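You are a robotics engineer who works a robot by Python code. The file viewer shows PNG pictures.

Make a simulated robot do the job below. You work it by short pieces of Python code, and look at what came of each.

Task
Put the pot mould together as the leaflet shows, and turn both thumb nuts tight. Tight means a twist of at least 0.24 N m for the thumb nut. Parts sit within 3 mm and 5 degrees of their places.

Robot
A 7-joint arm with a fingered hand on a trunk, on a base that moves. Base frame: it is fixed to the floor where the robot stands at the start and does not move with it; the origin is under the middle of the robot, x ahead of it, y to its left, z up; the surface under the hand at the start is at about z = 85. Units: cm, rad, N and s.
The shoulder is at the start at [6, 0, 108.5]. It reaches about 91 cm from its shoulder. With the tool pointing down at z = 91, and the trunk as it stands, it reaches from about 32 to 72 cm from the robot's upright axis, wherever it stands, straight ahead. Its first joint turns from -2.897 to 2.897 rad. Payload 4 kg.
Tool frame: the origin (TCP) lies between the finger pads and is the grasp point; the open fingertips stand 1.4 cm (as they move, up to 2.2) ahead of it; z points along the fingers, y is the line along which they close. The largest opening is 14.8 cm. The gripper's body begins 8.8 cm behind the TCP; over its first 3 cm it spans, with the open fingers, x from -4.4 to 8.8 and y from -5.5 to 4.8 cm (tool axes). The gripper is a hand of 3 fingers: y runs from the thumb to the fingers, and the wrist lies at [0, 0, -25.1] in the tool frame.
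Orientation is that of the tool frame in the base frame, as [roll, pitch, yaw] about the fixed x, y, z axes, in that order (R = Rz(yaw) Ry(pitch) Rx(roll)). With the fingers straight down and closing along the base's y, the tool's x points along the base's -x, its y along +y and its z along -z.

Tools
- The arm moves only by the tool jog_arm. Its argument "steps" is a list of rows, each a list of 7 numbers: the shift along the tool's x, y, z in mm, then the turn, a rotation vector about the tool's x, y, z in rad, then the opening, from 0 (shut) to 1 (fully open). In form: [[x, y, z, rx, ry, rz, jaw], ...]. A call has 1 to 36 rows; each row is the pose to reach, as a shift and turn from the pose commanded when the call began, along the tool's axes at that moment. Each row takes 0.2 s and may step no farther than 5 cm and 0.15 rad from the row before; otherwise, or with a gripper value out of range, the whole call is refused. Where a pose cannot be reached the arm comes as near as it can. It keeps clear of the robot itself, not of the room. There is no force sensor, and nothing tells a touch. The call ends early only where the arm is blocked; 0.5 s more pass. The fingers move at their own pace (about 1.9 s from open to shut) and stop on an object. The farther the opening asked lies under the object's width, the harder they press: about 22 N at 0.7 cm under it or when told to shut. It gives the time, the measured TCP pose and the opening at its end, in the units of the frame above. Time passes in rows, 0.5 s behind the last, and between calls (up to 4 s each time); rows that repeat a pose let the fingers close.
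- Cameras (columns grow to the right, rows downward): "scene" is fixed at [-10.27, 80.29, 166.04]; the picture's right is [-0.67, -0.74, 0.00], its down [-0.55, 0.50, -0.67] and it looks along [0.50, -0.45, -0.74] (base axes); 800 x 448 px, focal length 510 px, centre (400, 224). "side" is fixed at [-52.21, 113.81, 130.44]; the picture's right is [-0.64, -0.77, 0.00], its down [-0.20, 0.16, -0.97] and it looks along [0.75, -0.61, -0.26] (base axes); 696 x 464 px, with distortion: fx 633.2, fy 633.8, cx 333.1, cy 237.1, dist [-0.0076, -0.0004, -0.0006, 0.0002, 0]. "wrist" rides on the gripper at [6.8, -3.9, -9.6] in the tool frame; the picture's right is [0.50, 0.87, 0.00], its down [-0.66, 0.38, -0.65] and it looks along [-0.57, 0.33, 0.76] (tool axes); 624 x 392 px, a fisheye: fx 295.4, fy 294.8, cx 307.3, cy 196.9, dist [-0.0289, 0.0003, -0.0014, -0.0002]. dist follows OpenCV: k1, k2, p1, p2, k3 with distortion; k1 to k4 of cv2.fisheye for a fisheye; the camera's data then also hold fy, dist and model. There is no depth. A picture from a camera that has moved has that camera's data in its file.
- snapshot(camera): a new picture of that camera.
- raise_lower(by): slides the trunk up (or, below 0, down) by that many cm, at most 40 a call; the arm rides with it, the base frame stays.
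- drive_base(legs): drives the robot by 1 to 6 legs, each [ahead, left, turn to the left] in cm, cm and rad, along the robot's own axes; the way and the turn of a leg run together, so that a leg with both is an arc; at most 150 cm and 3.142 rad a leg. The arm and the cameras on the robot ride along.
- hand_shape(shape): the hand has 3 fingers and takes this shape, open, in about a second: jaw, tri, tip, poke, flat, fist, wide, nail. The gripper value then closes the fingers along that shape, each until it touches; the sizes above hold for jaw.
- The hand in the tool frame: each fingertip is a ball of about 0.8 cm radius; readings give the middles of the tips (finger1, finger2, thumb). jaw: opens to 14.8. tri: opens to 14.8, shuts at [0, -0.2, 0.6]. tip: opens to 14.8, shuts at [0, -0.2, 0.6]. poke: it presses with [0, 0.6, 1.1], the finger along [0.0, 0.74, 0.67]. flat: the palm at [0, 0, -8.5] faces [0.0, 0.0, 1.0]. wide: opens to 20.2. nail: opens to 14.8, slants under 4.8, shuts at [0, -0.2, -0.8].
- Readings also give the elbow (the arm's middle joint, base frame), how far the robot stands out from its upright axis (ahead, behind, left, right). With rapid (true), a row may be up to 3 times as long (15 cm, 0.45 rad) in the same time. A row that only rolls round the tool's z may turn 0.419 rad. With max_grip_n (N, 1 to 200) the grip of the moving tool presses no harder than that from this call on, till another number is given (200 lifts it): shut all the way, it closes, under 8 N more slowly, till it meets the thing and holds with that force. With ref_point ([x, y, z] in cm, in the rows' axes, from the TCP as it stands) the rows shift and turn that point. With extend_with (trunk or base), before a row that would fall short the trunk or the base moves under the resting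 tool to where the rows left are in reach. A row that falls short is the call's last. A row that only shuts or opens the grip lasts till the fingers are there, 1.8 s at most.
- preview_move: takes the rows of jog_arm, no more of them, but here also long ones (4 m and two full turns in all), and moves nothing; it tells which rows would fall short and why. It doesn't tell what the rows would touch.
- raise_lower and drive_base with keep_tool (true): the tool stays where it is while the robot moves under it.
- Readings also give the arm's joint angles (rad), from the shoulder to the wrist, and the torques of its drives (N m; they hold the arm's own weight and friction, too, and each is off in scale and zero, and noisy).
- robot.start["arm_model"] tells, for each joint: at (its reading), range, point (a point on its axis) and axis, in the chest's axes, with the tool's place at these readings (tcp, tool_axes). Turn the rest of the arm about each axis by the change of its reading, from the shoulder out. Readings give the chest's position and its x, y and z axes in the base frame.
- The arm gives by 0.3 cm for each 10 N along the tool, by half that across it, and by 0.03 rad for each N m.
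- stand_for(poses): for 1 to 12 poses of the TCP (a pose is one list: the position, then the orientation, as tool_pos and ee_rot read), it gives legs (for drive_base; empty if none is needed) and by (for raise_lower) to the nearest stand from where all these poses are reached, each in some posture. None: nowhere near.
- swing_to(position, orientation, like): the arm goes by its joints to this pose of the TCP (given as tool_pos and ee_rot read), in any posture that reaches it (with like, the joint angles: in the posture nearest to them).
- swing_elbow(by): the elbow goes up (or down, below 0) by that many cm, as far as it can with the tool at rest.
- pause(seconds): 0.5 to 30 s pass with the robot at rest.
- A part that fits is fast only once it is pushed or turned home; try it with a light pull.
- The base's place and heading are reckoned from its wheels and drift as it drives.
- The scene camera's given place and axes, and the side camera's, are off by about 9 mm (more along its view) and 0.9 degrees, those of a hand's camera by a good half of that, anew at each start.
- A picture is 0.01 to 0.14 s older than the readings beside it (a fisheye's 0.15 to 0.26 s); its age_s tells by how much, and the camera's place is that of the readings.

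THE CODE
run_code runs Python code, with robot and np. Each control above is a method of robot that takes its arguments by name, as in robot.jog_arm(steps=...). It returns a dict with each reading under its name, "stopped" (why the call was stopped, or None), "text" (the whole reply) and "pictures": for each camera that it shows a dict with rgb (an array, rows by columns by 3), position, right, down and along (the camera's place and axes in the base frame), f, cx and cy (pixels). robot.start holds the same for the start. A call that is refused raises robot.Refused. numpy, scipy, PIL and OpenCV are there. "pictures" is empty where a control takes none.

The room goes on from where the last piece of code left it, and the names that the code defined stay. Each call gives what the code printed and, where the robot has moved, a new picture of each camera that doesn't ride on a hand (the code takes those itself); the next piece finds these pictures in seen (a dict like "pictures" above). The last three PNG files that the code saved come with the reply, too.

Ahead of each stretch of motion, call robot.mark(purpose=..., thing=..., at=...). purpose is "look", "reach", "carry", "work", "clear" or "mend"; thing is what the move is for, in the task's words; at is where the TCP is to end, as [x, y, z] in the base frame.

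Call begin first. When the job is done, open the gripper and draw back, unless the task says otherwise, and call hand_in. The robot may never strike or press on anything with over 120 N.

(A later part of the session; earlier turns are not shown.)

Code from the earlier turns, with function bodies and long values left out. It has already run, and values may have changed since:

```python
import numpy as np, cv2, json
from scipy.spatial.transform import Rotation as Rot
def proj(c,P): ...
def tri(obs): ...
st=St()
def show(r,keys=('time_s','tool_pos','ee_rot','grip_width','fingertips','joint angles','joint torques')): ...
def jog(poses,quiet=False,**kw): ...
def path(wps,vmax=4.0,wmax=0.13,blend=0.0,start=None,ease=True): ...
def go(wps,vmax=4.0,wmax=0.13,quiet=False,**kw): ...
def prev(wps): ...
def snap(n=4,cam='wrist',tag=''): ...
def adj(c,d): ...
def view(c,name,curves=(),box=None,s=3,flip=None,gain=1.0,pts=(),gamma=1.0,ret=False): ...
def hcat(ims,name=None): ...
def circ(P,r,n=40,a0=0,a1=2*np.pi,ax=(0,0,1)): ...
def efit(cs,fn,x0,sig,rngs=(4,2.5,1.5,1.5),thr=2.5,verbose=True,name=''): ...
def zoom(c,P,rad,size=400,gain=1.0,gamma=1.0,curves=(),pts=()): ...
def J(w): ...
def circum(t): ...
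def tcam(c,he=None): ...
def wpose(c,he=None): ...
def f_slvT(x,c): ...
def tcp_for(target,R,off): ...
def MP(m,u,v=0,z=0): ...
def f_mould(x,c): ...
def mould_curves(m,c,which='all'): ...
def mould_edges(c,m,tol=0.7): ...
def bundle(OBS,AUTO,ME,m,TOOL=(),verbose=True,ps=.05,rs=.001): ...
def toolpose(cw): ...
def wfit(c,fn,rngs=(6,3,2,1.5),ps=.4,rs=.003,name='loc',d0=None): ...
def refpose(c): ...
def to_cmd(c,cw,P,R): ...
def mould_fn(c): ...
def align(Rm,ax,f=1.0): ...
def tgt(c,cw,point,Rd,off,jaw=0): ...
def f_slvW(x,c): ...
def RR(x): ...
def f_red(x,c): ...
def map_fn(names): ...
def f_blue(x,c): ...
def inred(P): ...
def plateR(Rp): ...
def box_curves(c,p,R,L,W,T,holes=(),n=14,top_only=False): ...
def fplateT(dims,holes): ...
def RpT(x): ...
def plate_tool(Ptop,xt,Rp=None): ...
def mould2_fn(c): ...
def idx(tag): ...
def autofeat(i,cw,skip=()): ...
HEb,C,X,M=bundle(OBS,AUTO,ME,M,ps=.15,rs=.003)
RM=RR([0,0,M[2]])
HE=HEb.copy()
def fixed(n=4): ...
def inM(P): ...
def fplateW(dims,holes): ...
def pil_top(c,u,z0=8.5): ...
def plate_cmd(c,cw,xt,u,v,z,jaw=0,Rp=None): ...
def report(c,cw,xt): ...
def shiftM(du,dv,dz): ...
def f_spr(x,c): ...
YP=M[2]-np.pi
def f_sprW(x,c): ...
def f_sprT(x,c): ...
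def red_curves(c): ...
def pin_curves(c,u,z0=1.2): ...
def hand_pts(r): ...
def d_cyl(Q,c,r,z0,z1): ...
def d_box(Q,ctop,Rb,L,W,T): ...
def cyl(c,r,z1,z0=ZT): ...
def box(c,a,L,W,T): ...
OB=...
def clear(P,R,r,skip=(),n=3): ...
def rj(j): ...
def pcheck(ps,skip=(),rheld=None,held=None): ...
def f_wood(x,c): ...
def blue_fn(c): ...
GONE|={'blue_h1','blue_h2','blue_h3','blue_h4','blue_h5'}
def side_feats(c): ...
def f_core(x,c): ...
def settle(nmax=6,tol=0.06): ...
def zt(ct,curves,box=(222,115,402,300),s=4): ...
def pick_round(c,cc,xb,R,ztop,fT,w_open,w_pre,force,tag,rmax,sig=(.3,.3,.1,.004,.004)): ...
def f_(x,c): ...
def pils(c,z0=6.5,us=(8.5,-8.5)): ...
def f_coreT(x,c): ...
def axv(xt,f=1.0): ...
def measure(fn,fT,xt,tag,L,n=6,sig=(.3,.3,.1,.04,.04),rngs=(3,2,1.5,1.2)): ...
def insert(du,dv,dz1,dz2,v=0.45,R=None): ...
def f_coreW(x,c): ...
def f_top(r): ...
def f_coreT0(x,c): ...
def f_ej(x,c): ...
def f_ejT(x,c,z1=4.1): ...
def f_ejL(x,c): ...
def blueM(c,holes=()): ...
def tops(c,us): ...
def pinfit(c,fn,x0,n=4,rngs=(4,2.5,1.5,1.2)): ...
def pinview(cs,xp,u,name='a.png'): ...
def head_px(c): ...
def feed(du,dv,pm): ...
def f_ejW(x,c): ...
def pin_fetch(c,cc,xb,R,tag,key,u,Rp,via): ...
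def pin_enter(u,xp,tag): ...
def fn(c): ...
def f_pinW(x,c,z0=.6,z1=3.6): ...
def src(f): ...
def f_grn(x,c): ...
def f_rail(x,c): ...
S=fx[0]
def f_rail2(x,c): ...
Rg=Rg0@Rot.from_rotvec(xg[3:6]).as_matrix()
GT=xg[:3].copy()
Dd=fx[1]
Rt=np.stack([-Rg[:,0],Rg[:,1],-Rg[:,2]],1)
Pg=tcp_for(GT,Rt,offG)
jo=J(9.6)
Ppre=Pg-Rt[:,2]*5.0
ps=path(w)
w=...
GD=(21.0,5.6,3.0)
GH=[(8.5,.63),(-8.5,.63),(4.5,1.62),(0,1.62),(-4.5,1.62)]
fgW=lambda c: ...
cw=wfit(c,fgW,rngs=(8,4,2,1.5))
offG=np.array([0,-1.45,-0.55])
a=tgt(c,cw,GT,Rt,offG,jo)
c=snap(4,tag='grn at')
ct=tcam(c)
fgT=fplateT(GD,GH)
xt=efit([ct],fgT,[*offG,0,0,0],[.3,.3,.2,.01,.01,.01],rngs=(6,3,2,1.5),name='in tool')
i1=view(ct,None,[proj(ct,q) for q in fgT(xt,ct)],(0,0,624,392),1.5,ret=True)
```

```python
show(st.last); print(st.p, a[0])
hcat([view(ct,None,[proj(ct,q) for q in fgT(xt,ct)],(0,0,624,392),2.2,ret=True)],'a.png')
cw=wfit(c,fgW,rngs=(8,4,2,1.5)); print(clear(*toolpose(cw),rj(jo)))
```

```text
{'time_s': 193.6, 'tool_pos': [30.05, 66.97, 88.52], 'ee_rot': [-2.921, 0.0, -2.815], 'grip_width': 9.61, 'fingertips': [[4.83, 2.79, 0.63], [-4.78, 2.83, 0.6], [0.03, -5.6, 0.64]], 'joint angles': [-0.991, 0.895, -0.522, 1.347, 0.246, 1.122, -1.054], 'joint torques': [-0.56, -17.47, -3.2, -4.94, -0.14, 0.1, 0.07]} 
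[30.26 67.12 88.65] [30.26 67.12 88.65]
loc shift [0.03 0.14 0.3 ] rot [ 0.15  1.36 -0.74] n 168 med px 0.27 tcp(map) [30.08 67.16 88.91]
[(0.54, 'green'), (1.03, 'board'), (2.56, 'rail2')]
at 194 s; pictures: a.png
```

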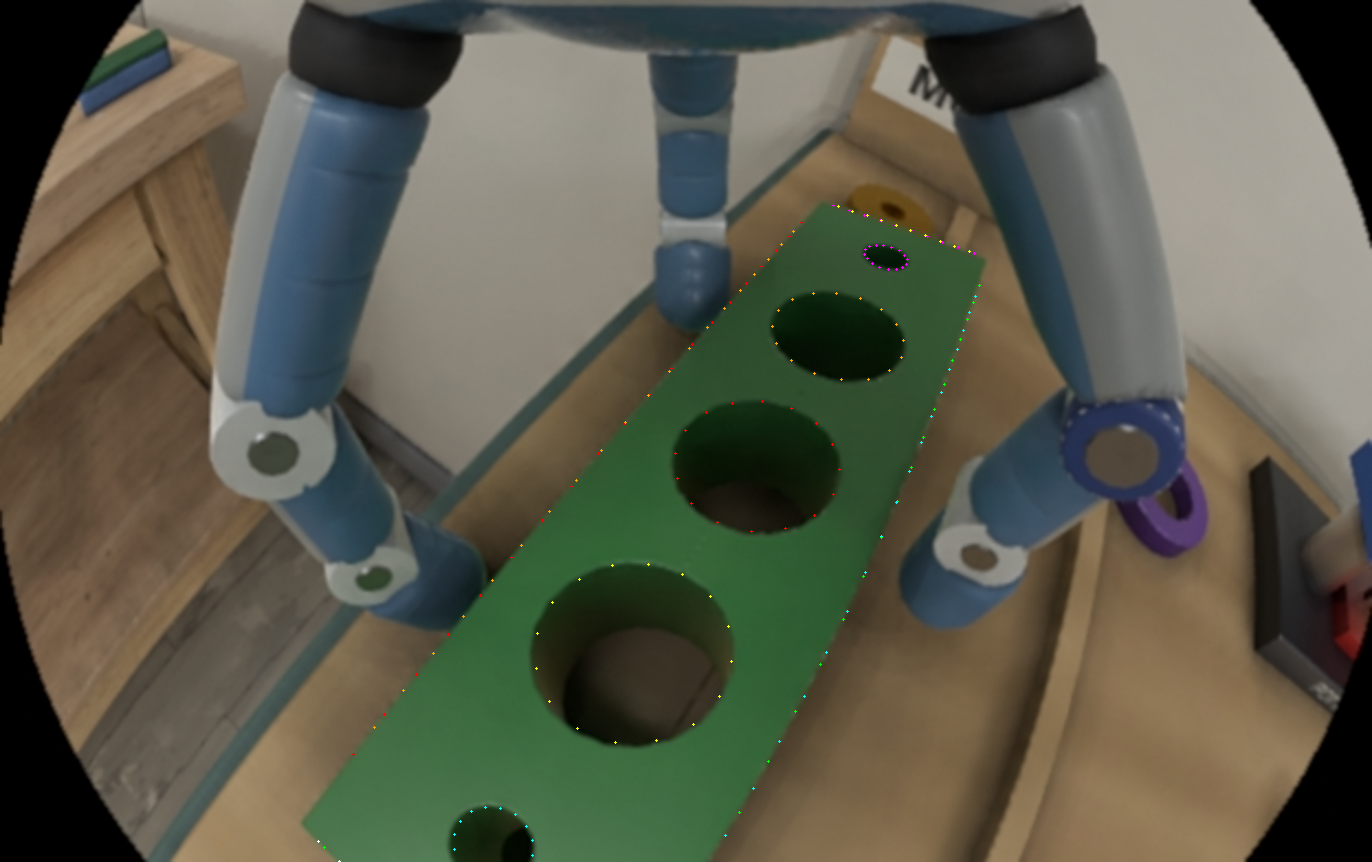

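```python
P=st.p+st.R@np.array([-0.1,0,0.3])
r=jog([(P,st.R,J(9.0)),(P,st.R,0),(P,st.R,0)],max_grip_n=22); settle()
c=snap(4,tag='grn grip'); ct=tcam(c)
xt=efit([ct],fgT,xt+[.1,-.1,-.3,0,0,0],[.3,.3,.2,.03,.03,.03],rngs=(6,3,2,1.5),name='in tool')
hcat([view(ct,None,[proj(ct,q) for q in fgT(xt,ct)],(0,0,624,392),2,ret=True)],'a.png')
ft=np.array(st.last['fingertips']); print('pad distances',np.abs(((ft-xt[:3])@RpT(xt))[:,1])-2.8)
```

```text
{'time_s': 195.5, 'tool_pos': [30.12, 67.0, 88.3], 'ee_rot': [-2.921, 0.0, -2.815], 'grip_width': 7.23, 'fingertips': [[3.59, 2.08, 0.61], [-3.17, 2.0, 0.62], [0.05, -4.98, 0.62]], 'joint angles': [-0.988, 0.901, -0.518, 1.347, 0.248, 1.115, -1.054], 'joint torques': [0.37, -16.58, -3.67, -4.44, -0.34, 0.57, 0.06]} 
{'time_s': 197.0, 'grip_width': 6.04, 'fingertips': [[1.56, 1.8, 0.14], [-1.13, 1.89, 0.1], [-0.02, -4.86, 0.6]], 'joint torques': [-0.12, -18.61, -3.83, -5.6, -0.34, 0.28, -0.01]} 
in tool [-0.096, -1.585, -0.964, -0.032, -0.001, -0.001] n 165 med px 0.30
pad distances [0.55 0.64 0.52]
at 197 s; pictures: scene, side, a.png
```

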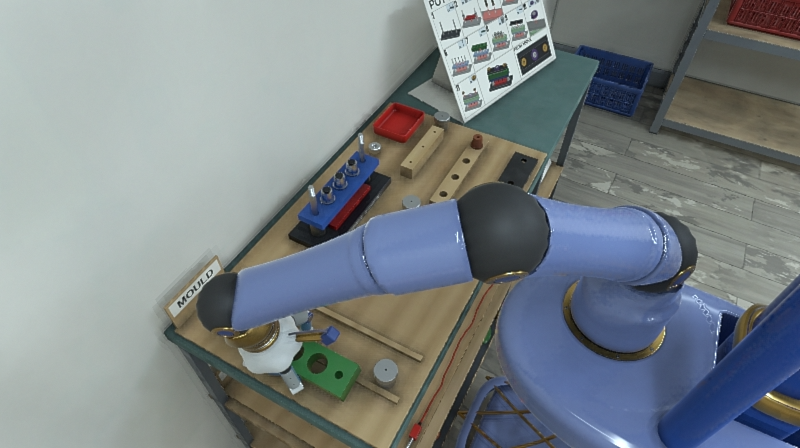

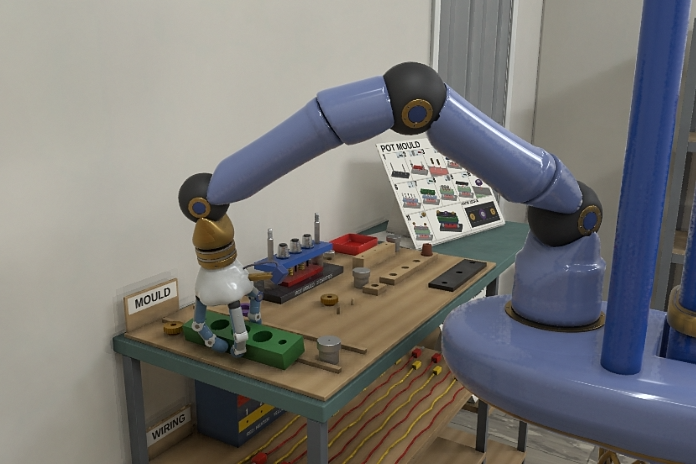

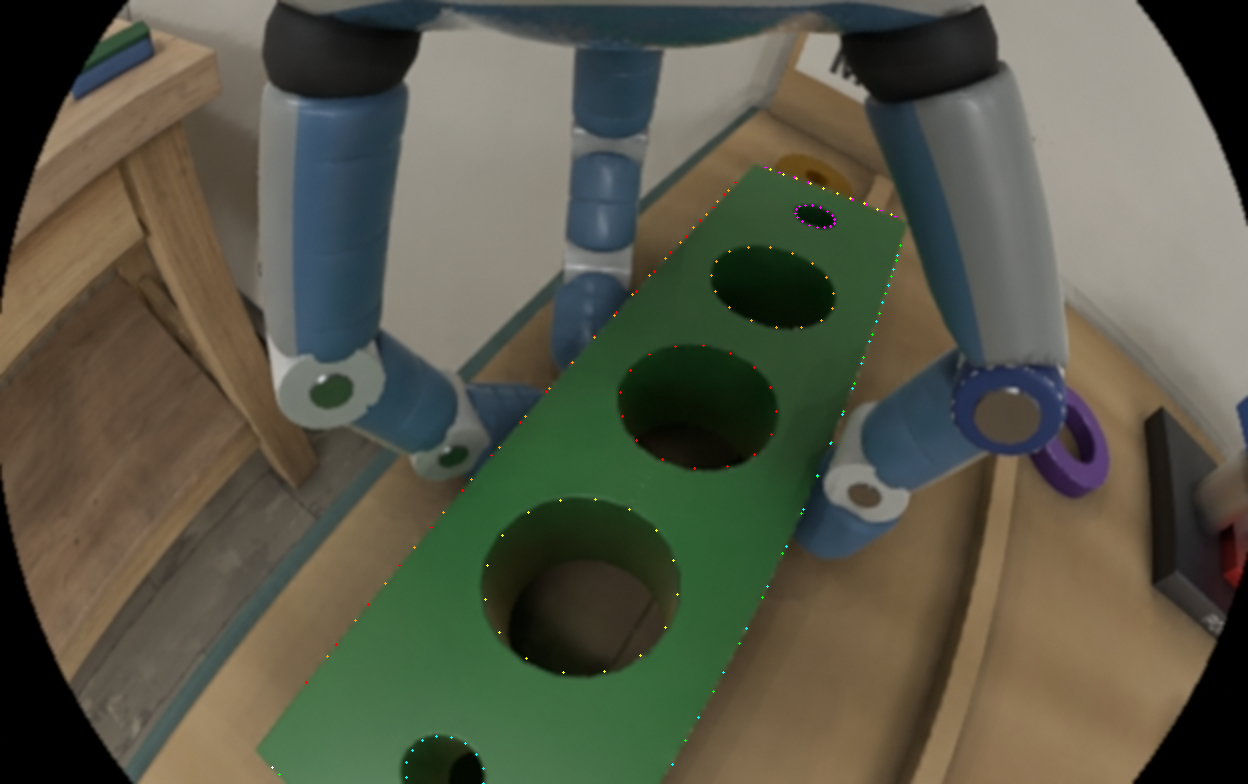

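```python
robot.mark(purpose='carry',thing='green cavity plate',at=MP(M,0,1.5,7.6).tolist())
jog(path([(st.p+[0,0,3.5],st.R,0)],vmax=0.8))
c=snap(4,tag='grn lift'); ct=tcam(c)
xt=efit([ct],fgT,xt,[.3,.3,.2,.03,.03,.03],rngs=(8,4,2,1.5),name='in tool')
hcat([view(ct,None,[proj(ct,q) for q in fgT(xt,ct)],(0,0,624,392),2,ret=True)],'a.png')
ft=np.array(st.last['fingertips']); print('pad distances',np.abs(((ft-xt[:3])@RpT(xt))[:,1])-2.8, ((ft-xt[:3])@RpT(xt)))
```

```text
{'time_s': 199.3, 'tool_pos': [30.27, 67.03, 91.86], 'ee_rot': [-2.918, 0.003, -2.816], 'grip_width': 6.0, 'fingertips': [[1.51, 1.73, 0.17], [-1.22, 1.73, 0.19], [-0.07, -4.89, 0.5]], 'joint angles': [-0.991, 0.845, -0.527, 1.328, 0.22, 1.183, -1.047], 'joint torques': [-0.41, -20.39, -4.43, -6.88, -0.57, 0.35, 0.04]} 
in tool [-0.102, -1.665, -0.877, -0.015, 0.003, -0.01] n 162 med px 0.22
pad distances [0.59 0.57 0.44] [[ 1.57 -3.39 -1.11]
 [-1.16 -3.37 -1.12]
 [ 0.06  3.24 -1.33]]
at 199 s; pictures: scene, side, a.png
```

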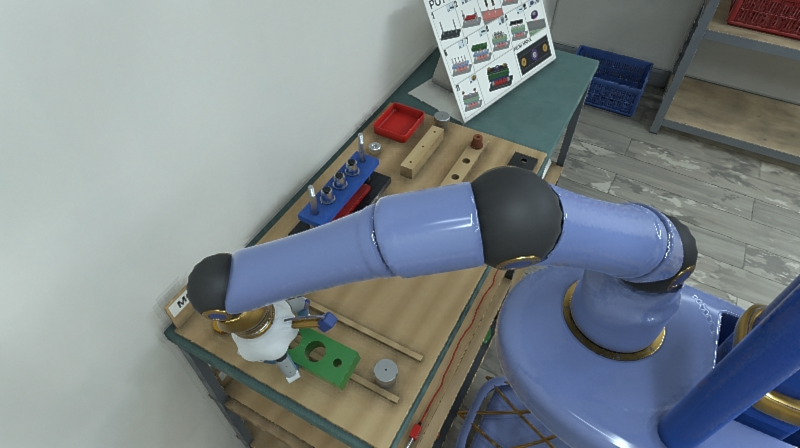

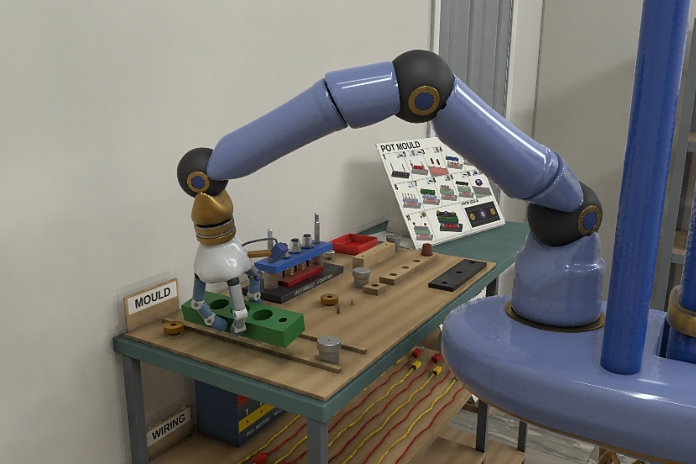

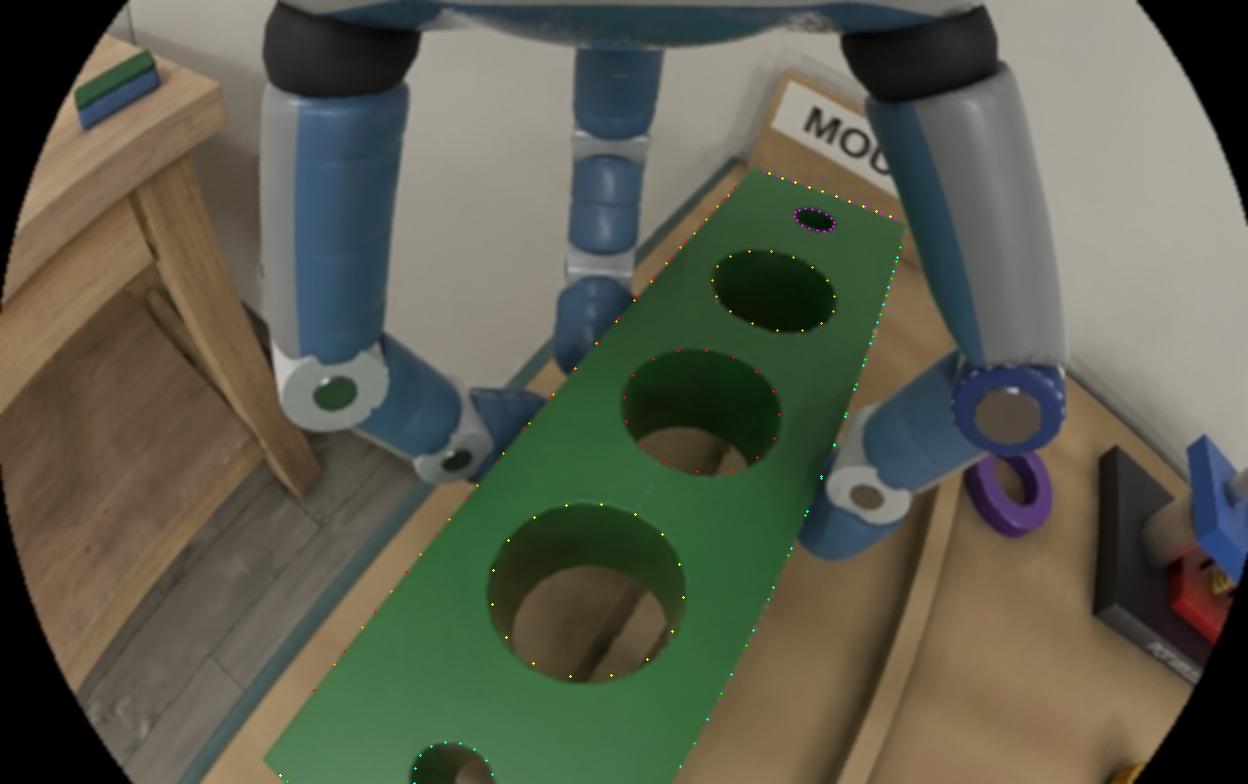

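```python
Ph,Rh=plate_tool(MP(M,0,0,16.7),xt)
def slerp(Ra,Rb,t): return Ra@Rot.from_rotvec(Rot.from_matrix(Ra.T@Rb).as_rotvec()*t).as_matrix()
R0_=st.R.copy()
w=[(st.p+[0,0,4.0],slerp(R0_,Rh,.04),0),(MP(M,24,-11,15.5),slerp(R0_,Rh,.4),0),(MP(M,9,-5,18.0),slerp(R0_,Rh,.85),0),(Ph,Rh,0)]
ps=path(w,vmax=3.0,wmax=0.10)
pp=np.array([xt[:3]+RpT(xt)@[a,b,-z] for a in np.linspace(-10.5,10.5,29) for b in(-2.8,-1.4,0,1.4,2.8) for z in(0,3)])
OB.pop('green',None)
print(len(ps)); pcheck(ps,rheld=4.8,held=(pp,0.0)); prev(w)
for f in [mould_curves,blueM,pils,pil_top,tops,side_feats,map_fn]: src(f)
print(GONE)
```

```text
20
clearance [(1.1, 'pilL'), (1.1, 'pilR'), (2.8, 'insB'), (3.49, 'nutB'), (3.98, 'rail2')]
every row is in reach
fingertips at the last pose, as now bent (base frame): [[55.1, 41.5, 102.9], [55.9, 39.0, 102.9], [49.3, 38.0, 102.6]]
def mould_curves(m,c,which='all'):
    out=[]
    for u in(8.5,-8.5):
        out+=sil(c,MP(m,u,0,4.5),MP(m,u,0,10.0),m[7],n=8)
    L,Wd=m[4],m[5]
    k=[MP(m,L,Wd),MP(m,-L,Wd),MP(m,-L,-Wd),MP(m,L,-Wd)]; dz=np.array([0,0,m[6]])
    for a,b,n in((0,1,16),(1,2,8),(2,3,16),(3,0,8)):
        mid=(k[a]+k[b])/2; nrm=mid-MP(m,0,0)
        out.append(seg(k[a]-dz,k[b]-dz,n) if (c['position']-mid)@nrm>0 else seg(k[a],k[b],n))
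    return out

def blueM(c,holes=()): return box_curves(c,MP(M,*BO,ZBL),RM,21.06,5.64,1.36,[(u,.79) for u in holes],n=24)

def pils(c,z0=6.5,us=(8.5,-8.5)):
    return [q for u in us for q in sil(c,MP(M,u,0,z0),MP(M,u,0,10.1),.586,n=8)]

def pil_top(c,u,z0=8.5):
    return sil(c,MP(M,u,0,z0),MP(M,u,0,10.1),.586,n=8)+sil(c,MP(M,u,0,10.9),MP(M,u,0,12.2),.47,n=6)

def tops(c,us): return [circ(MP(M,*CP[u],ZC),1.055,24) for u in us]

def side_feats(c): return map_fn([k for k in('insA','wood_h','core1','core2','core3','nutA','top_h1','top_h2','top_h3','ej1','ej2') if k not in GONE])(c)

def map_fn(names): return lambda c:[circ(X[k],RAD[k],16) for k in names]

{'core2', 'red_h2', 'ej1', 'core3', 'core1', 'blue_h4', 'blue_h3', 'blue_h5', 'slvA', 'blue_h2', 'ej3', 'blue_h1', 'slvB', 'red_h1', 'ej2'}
at 199 s; pictures: scene, side
```

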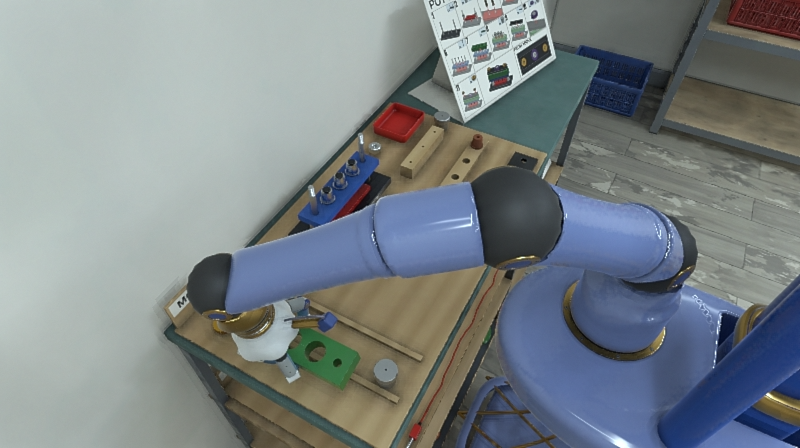

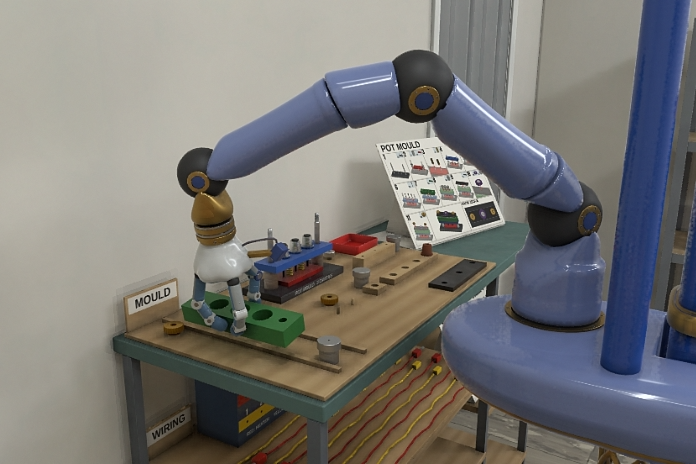

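```python
r=jog(ps)
c=snap(5,tag='grn over'); ct=tcam(c)
xt=efit([ct],fgT,xt,[.3,.3,.2,.03,.03,.03],rngs=(6,3,2,1.5),name='in tool')
fx=fixed(5); fgM=fplateW((20.985,5.572,2.96),GH)
xw=efit(fx,fgM,[0,0,16.7,0,0,0],[.4,.4,.4,.03,.03,.03],rngs=(4,2.5,1.5,1.2),name='fixed: plate in mould')
c0=adj(c,HE)
hcat([view(c0,None,[proj(c0,q) for q in mould_curves(M,c0)+blueM(c0)+side_feats(c0)],(0,0,624,392),2.4,ret=True)],'a.png')
hcat([zoom(q,MP(M,0,0,13),14,900,curves=fgM(xw,q)+pil_top(q,8.5)+pil_top(q,-8.5)) for q in fx],'b.png')
```

```text
{'time_s': 203.8, 'tool_pos': [53.9, 39.49, 103.18], 'ee_rot': [-3.122, 0.013, 1.887], 'grip_width': 6.2, 'fingertips': [[1.57, 1.42, 0.16], [-1.22, 1.5, 0.12], [0.03, -5.15, 0.59]], 'joint angles': [-0.342, 0.838, -0.848, 1.086, 0.579, 1.461, -0.356], 'joint torques': [0.12, -20.14, -5.25, -7.21, 0.03, 0.2, 0.05]} 
in tool [-0.113, -1.934, -0.846, -0.044, 0.006, -0.008] n 162 med px 0.19
fixed: plate in mould [-0.115, -0.304, 16.652, -0.022, 0.005, -0.0] n 376 med px 0.13
at 204 s; pictures: scene, side, a.png, b.png
```

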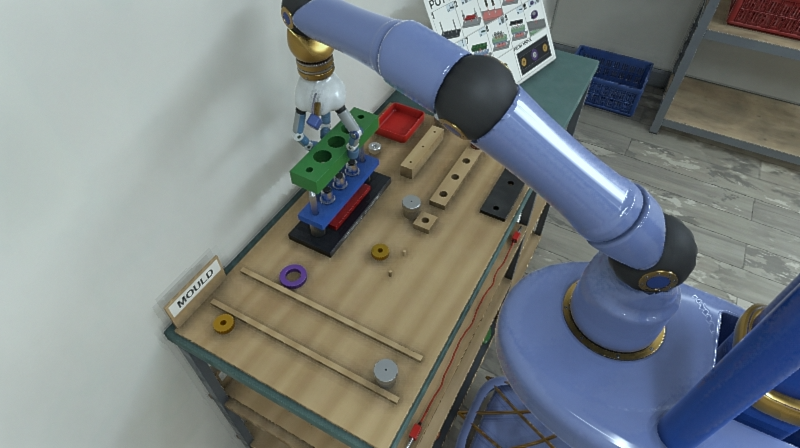

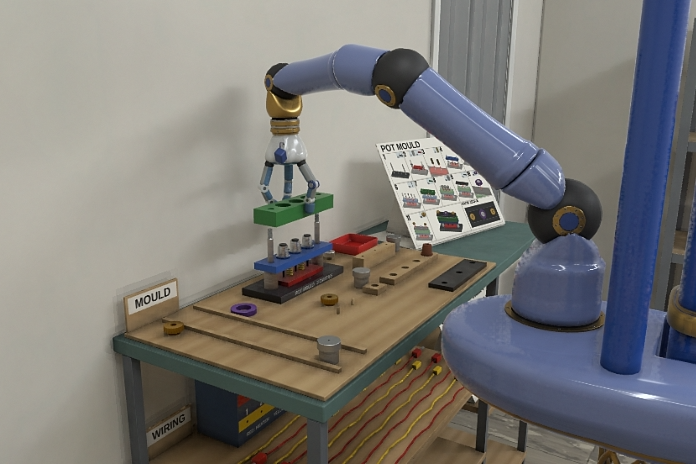

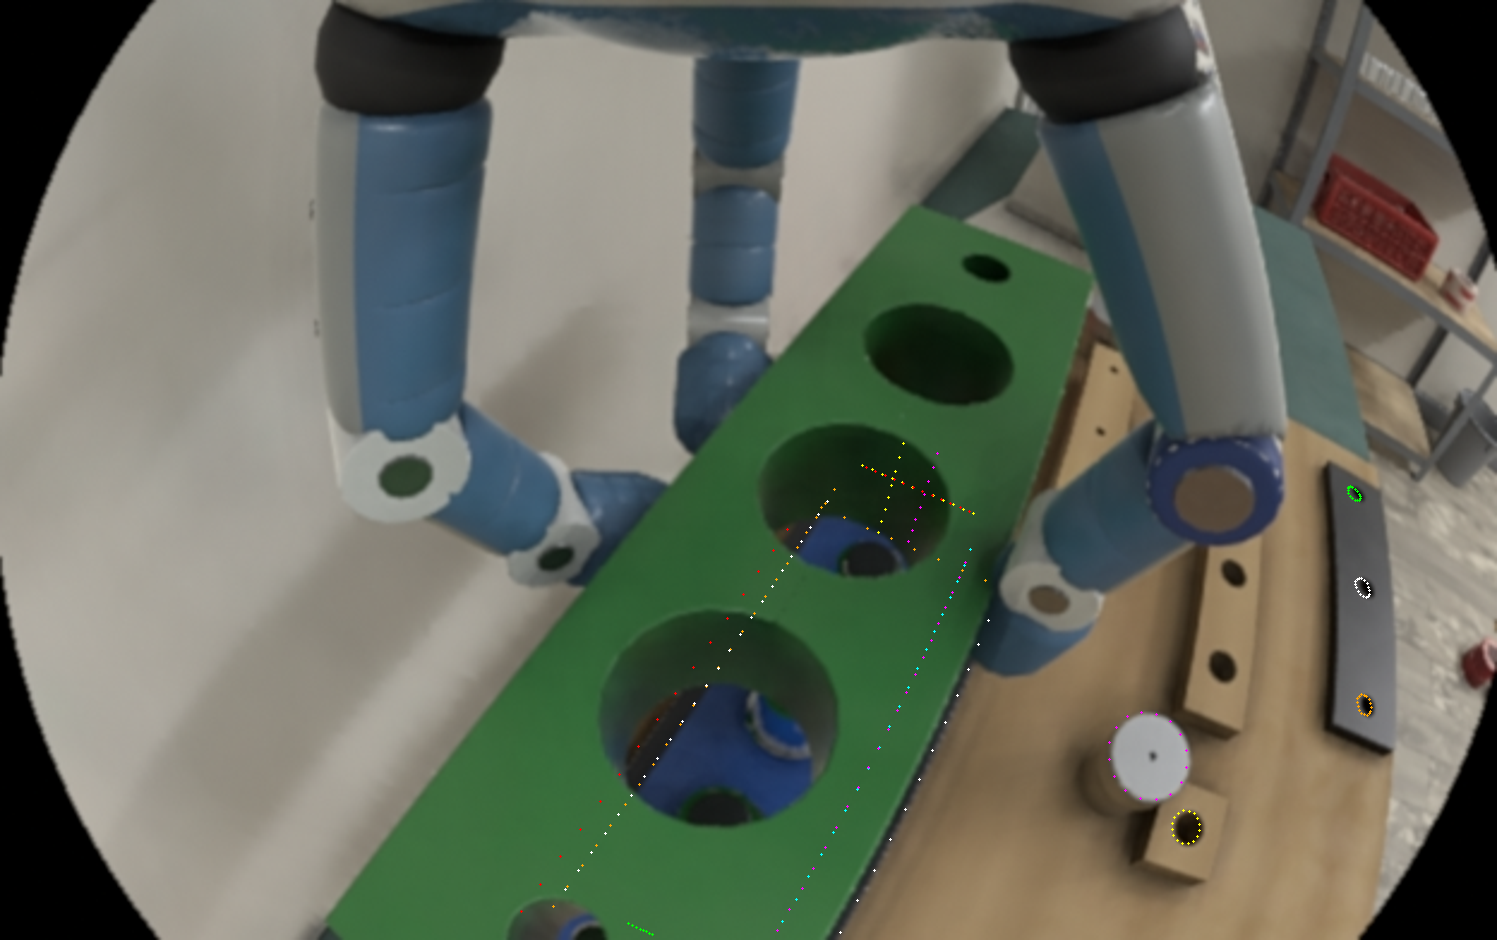

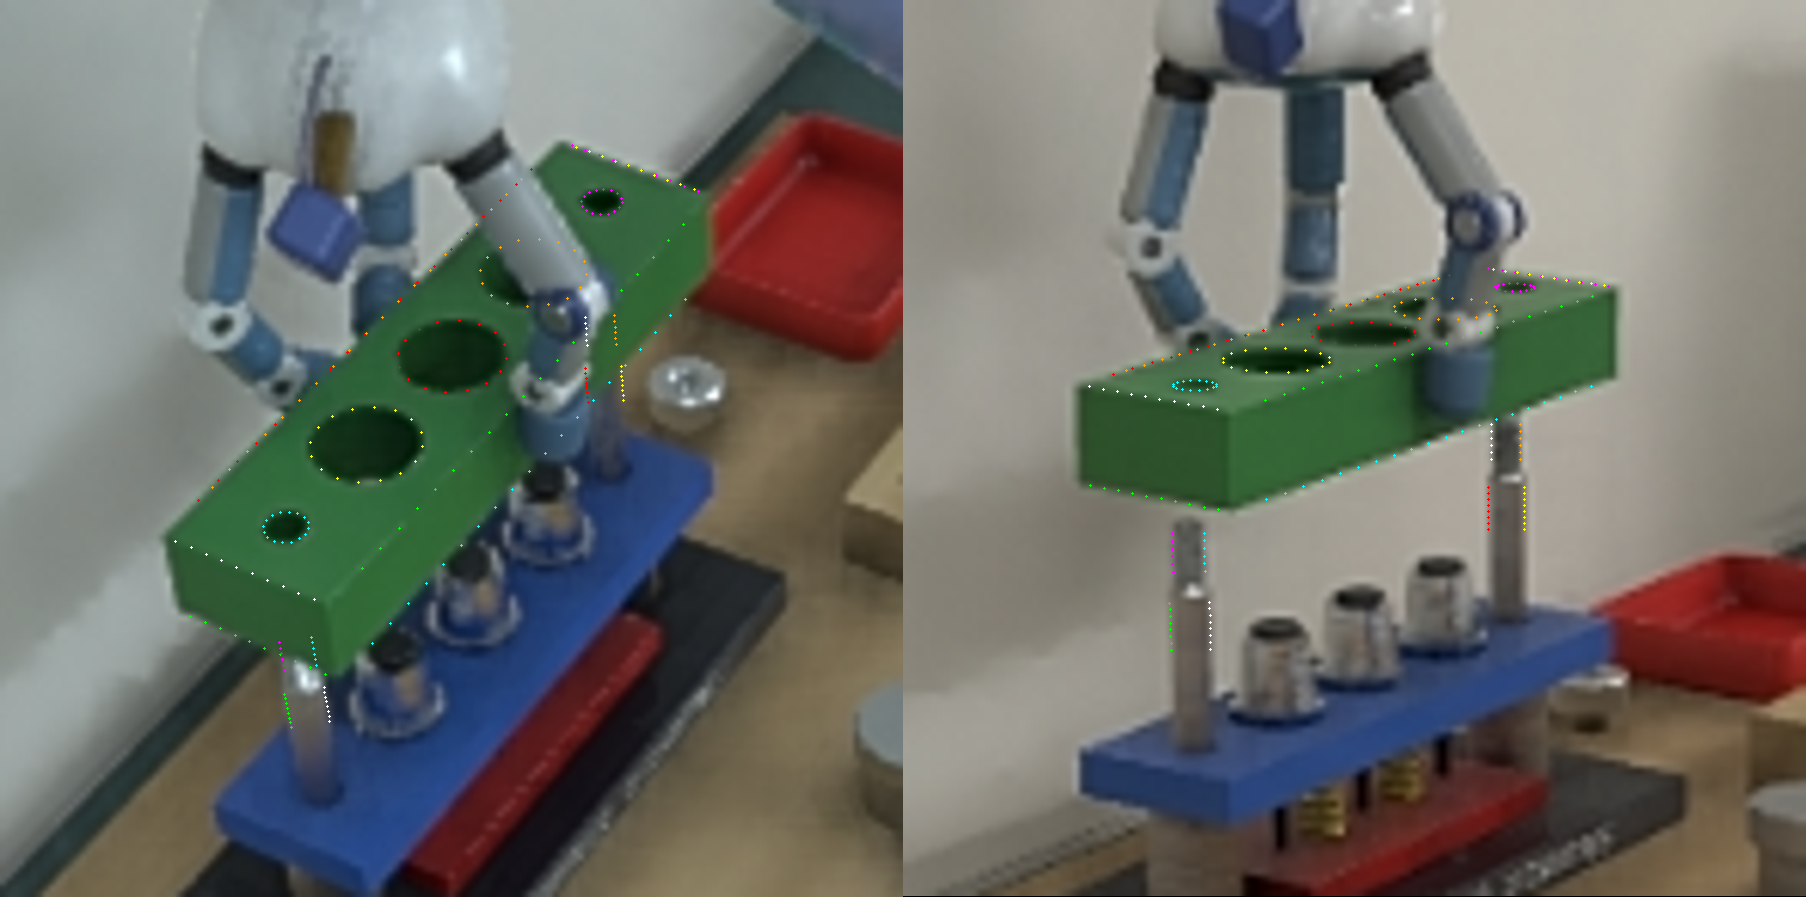

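```python
cw=wfit(c,side_feats); report(c,cw,xt)
def plate_move(xw,xd,jaw=0):
    """command that takes the held thing from its measured mould pose xw (u,v,z,rotvec) to xd"""
    Pa=MP(M,*xw[:3]); Pb=MP(M,*xd[:3]); Q=RM@Rot.from_rotvec(xd[3:6]).as_matrix()@Rot.from_rotvec(xw[3:6]).as_matrix().T@RM.T
    return (Pb+Q@(st.p-Pa),Q@st.R,jaw)
def gmeas(tag,x0,fM=None,fT=None,n=5,feats=None):
    global xt
    c=snap(n,tag=tag); ct=tcam(c); xt=efit([ct],fT,xt,[.3,.3,.2,.03,.03,.03],rngs=(4,3,2,1.5),name='in tool')
    fx=fixed(n); xw=efit(fx,fM,x0,[.4,.4,.4,.03,.03,.03],rngs=(3,2,1.5,1.2),name='fixed: plate in mould')
    cw=wfit(c,feats or side_feats); xw2=report(c,cw,xt)
    return c,cw,fx,xw,xw2
a=plate_move(xw,np.array([0,0,15.95,0,0,0])); print(a[0]-st.p)
jog(path([a],vmax=0.4),quiet=True)
c,cw,fx,xw,xw2=gmeas('grn low',[0,0,15.95,0,0,0],fgM,fgT)
hcat([zoom(q,MP(M,0,0,13),14,900,curves=fgM(xw,q)+pil_top(q,8.5)+pil_top(q,-8.5)) for q in fx],'b.png')
hcat([view(cw,None,[proj(cw,q) for q in [circ(MP(M,8.5,0,12.6),.47),circ(MP(M,8.5,0,10.4),.586)]+side_feats(cw)],(0,0,624,392),2.4,ret=True)],'a.png')
```

```text
loc shift [ 0.11 -0.09  0.  ] rot [ 4.46 -0.81  3.33] n 80 med px 0.25 tcp(map) [ 53.98  39.54 103.24]
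wrist: plate in mould [-0.05 -0.33 16.76] [-26.64   2.45   0.01]
[ 0.23  0.2  -0.74]
in tool [-0.037, -1.93, -0.903, -0.034, 0.007, -0.007] n 161 med px 0.21
fixed: plate in mould [0.034, 0.018, 15.979, -0.006, -0.006, 0.002] n 381 med px 0.14
loc shift [ 0.13 -0.03  0.1 ] rot [ 1.6  -1.61 -0.59] n 80 med px 0.22 tcp(map) [ 54.32  39.77 102.52]
wrist: plate in mould [ 0.12  0.09 16.13] [ 1.82 -6.62 -0.19]
at 205 s; pictures: scene, side, b.png, a.png
```

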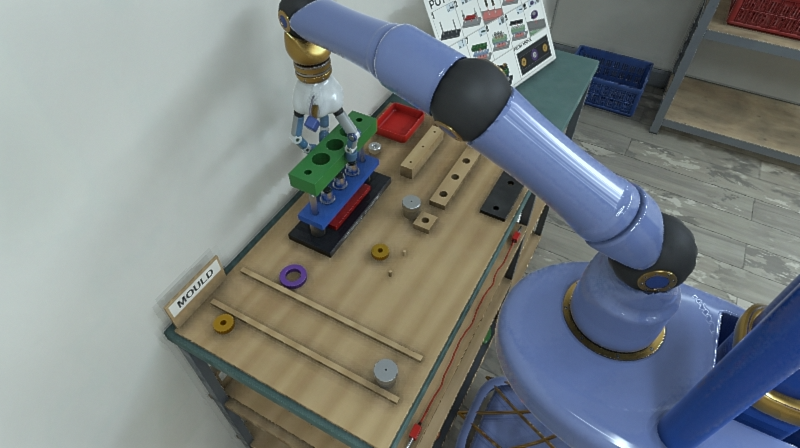

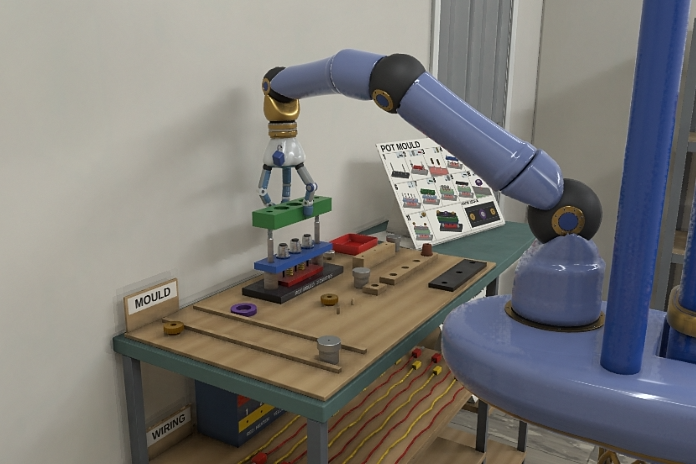

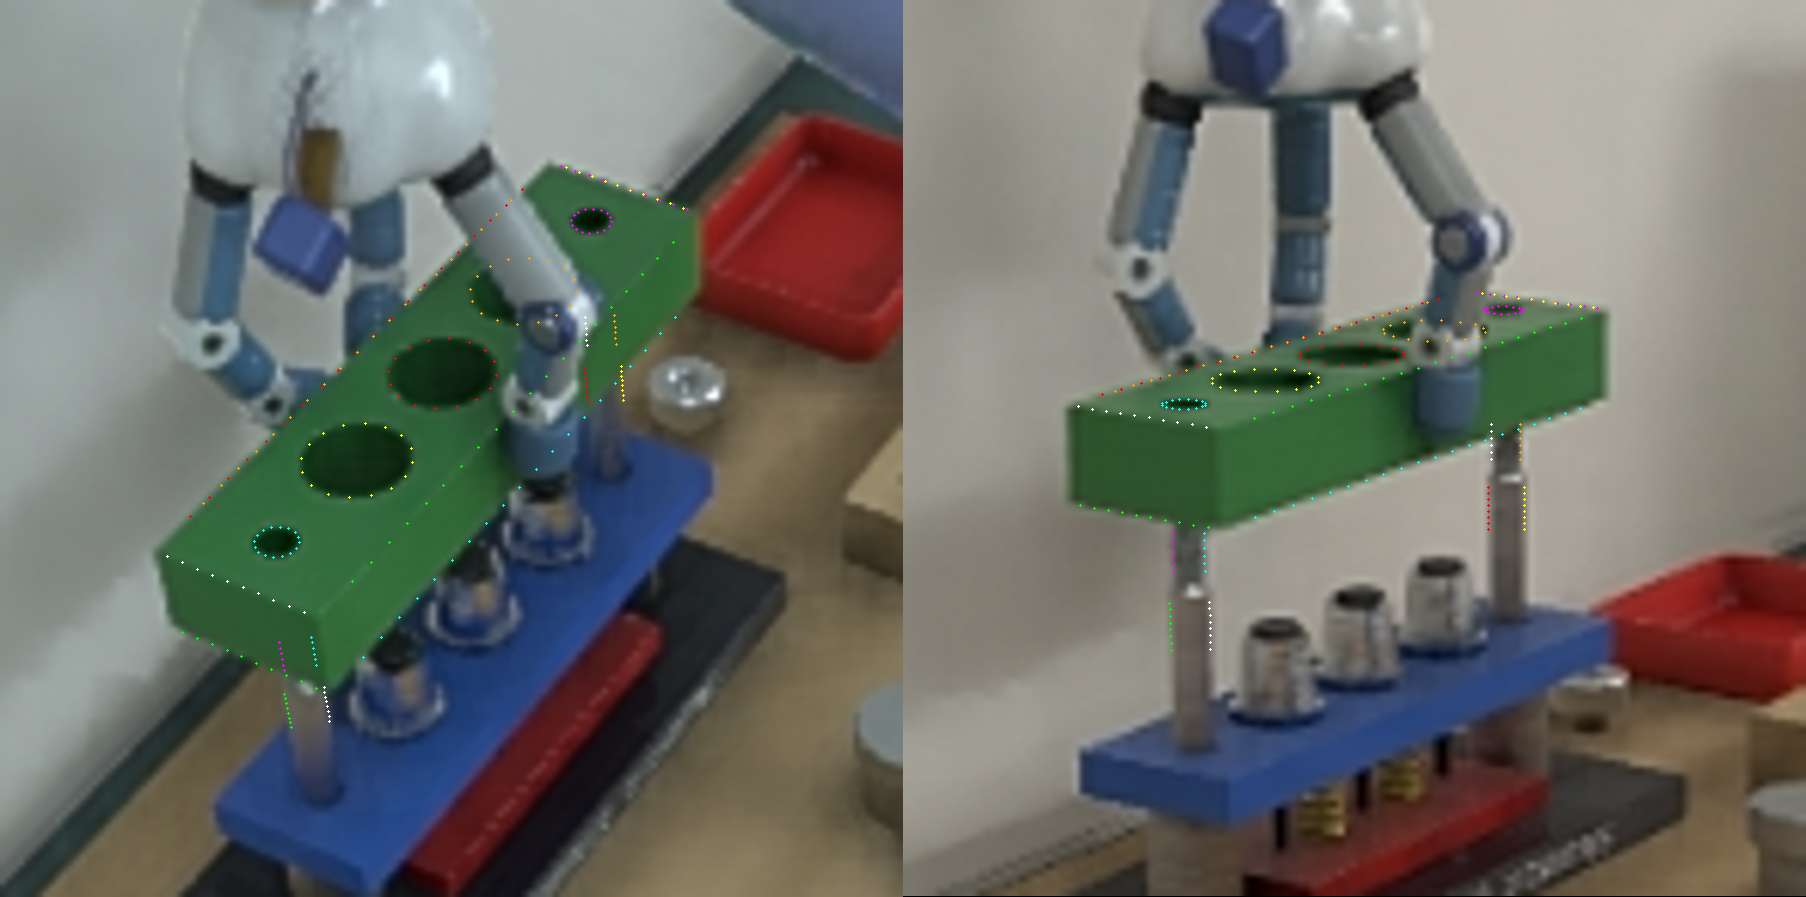

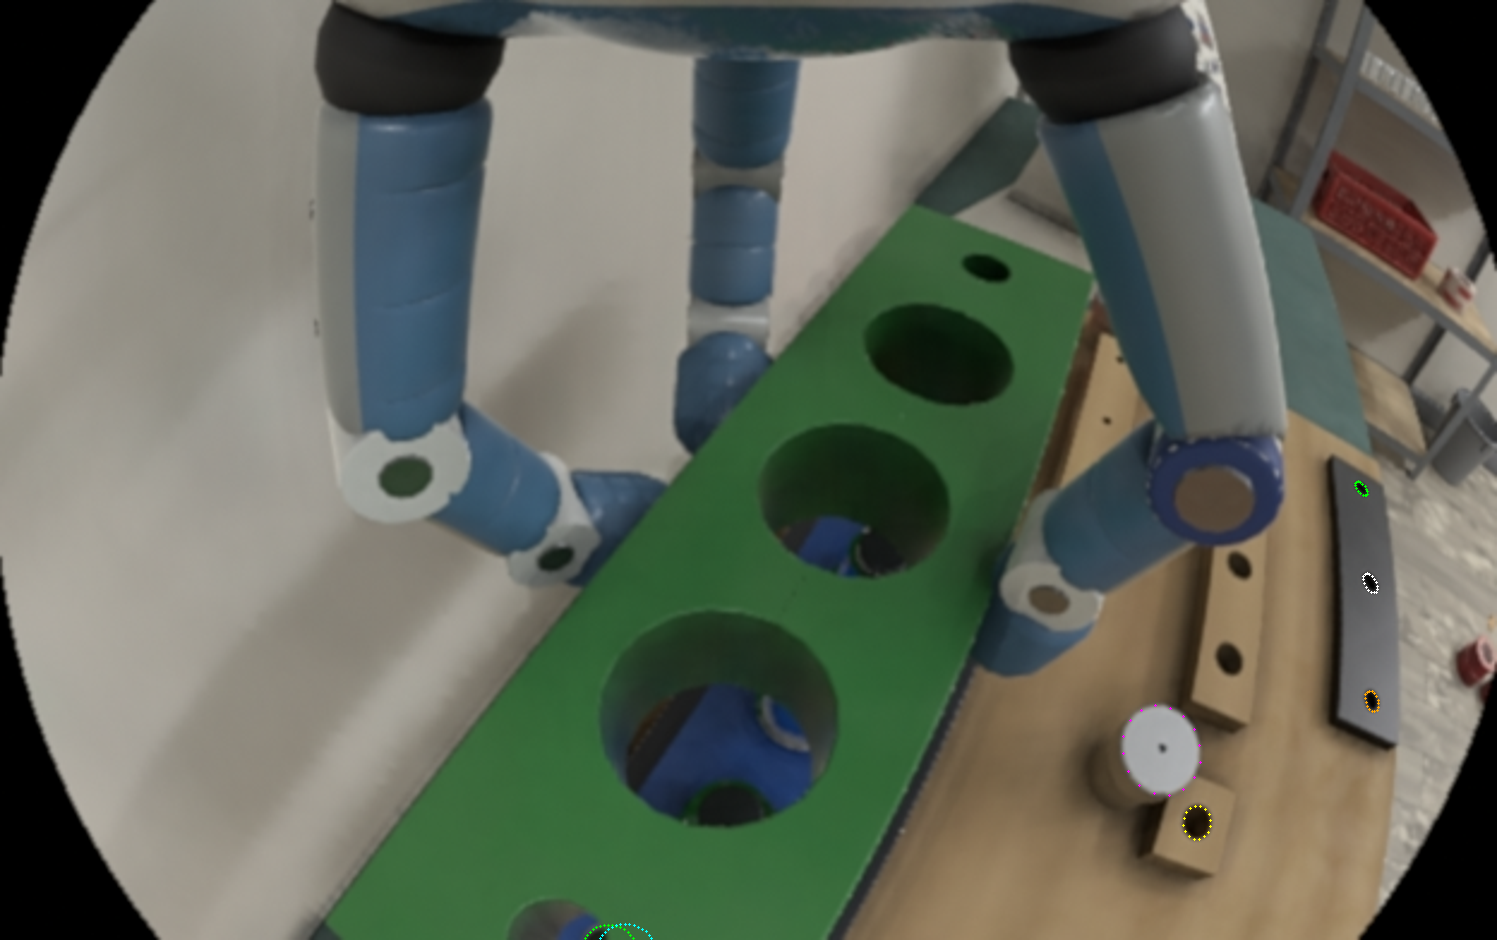

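```python
insert(-0.05,-0.03,0.2,1.9,v=0.5)
c,cw,fx,xw,xw2=gmeas('grn thr',[0,0,14.1,0,0,0],fgM,fgT)
hcat([zoom(q,MP(M,0,0,12),14,900,curves=fgM(xw,q)) for q in fx],'b.png')
```

```text
{'time_s': 206.4, 'tool_pos': [54.09, 39.63, 100.45], 'ee_rot': [-3.104, 0.002, 1.893], 'grip_width': 6.25, 'fingertips': [[1.57, 1.42, 0.16], [-1.22, 1.5, 0.12], [0.03, -5.15, 0.59]], 'joint angles': [-0.328, 0.874, -0.822, 1.096, 0.592, 1.433, -0.363], 'joint torques': [0.16, -20.73, -5.51, -6.97, -0.07, 0.21, 0.01]} 
in tool [-0.078, -1.935, -0.853, -0.049, 0.003, -0.009] n 163 med px 0.28
fixed: plate in mould [0.064, -0.093, 14.05, -0.005, -0.005, 0.003] n 374 med px 0.13
loc shift [ 0.06  0.13 -0.08] rot [ 1.87 -0.61 -0.79] n 80 med px 0.20 tcp(map) [ 54.19  39.76 100.58]
wrist: plate in mould [ 0.12 -0.05 14.14] [-12.94  -3.87   0.97]
at 206 s; pictures: scene, side, b.png
```

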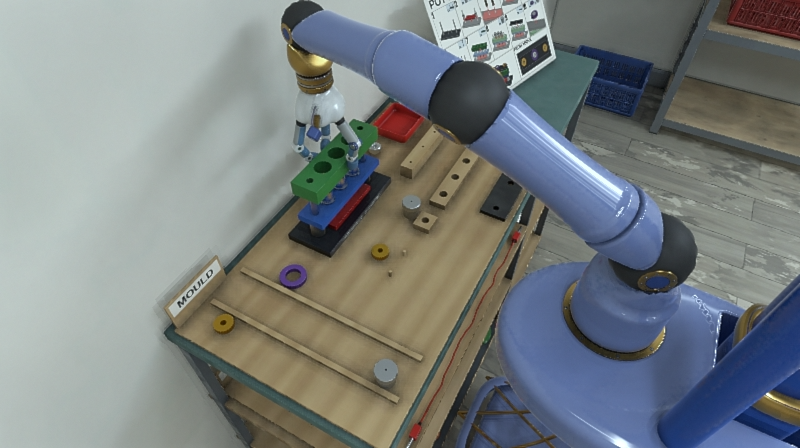

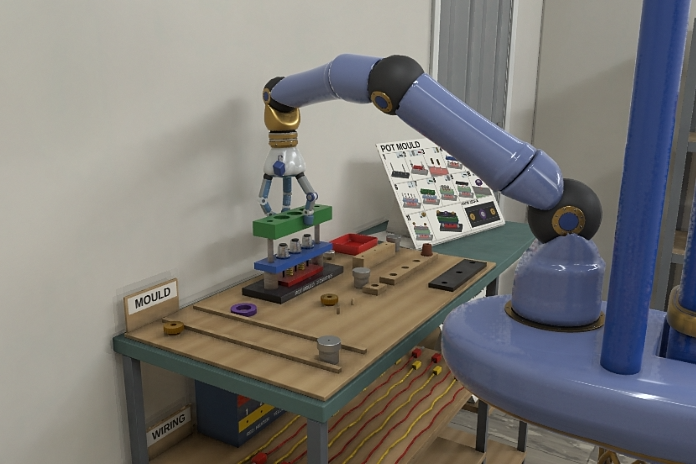

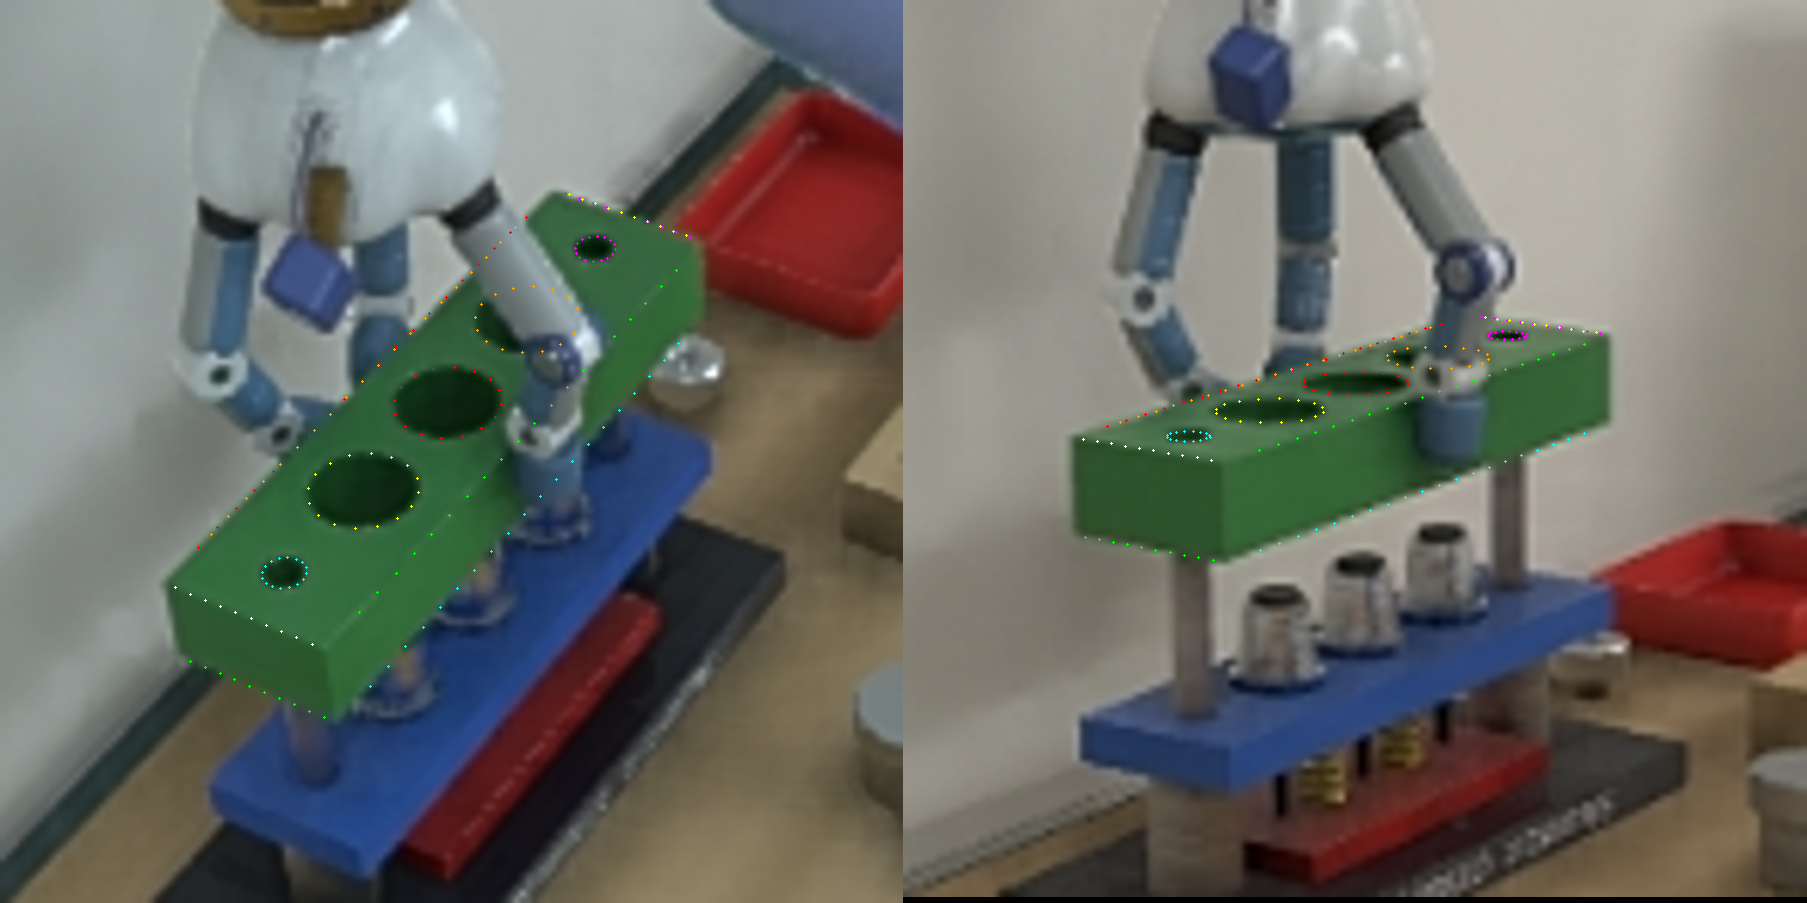

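```python
a=plate_move(xw,np.array([0.0,-0.02,13.8,0.001,0,0.001]))
jog([a]+path([(a[0]+[0,0,-2.3],a[1],0)],vmax=0.5,start=a,ease=False))
c,cw,fx,xw,xw2=gmeas('grn sh',[0,0,11.5,0,0,0],fgM,fgT)
hcat([zoom(q,MP(M,0,0,10),14,900,curves=fgM(xw,q)) for q in fx],'b.png')
```

```text
{'time_s': 208.0, 'tool_pos': [54.17, 39.54, 97.87], 'ee_rot': [-3.1, 0.006, 1.89], 'grip_width': 6.25, 'fingertips': [[1.57, 1.42, 0.16], [-1.18, 1.38, 0.21], [0.03, -5.15, 0.59]], 'joint angles': [-0.34, 0.909, -0.836, 1.133, 0.623, 1.388, -0.386], 'joint torques': [0.25, -20.91, -6.14, -6.48, -0.29, 0.17, 0.02]} 
in tool [-0.107, -1.953, -0.831, -0.047, 0.004, -0.006] n 156 med px 0.22
fixed: plate in mould [-0.065, -0.069, 11.405, -0.001, -0.002, 0.001] n 359 med px 0.15
loc shift [0.12 0.08 0.08] rot [ 2.36 -0.92 -0.99] n 80 med px 0.20 tcp(map) [54.27 39.63 97.92]
wrist: plate in mould [-0.06 -0.03 11.47] [-6.1  -0.8  -1.54]
at 208 s; pictures: scene, side, b.png
```

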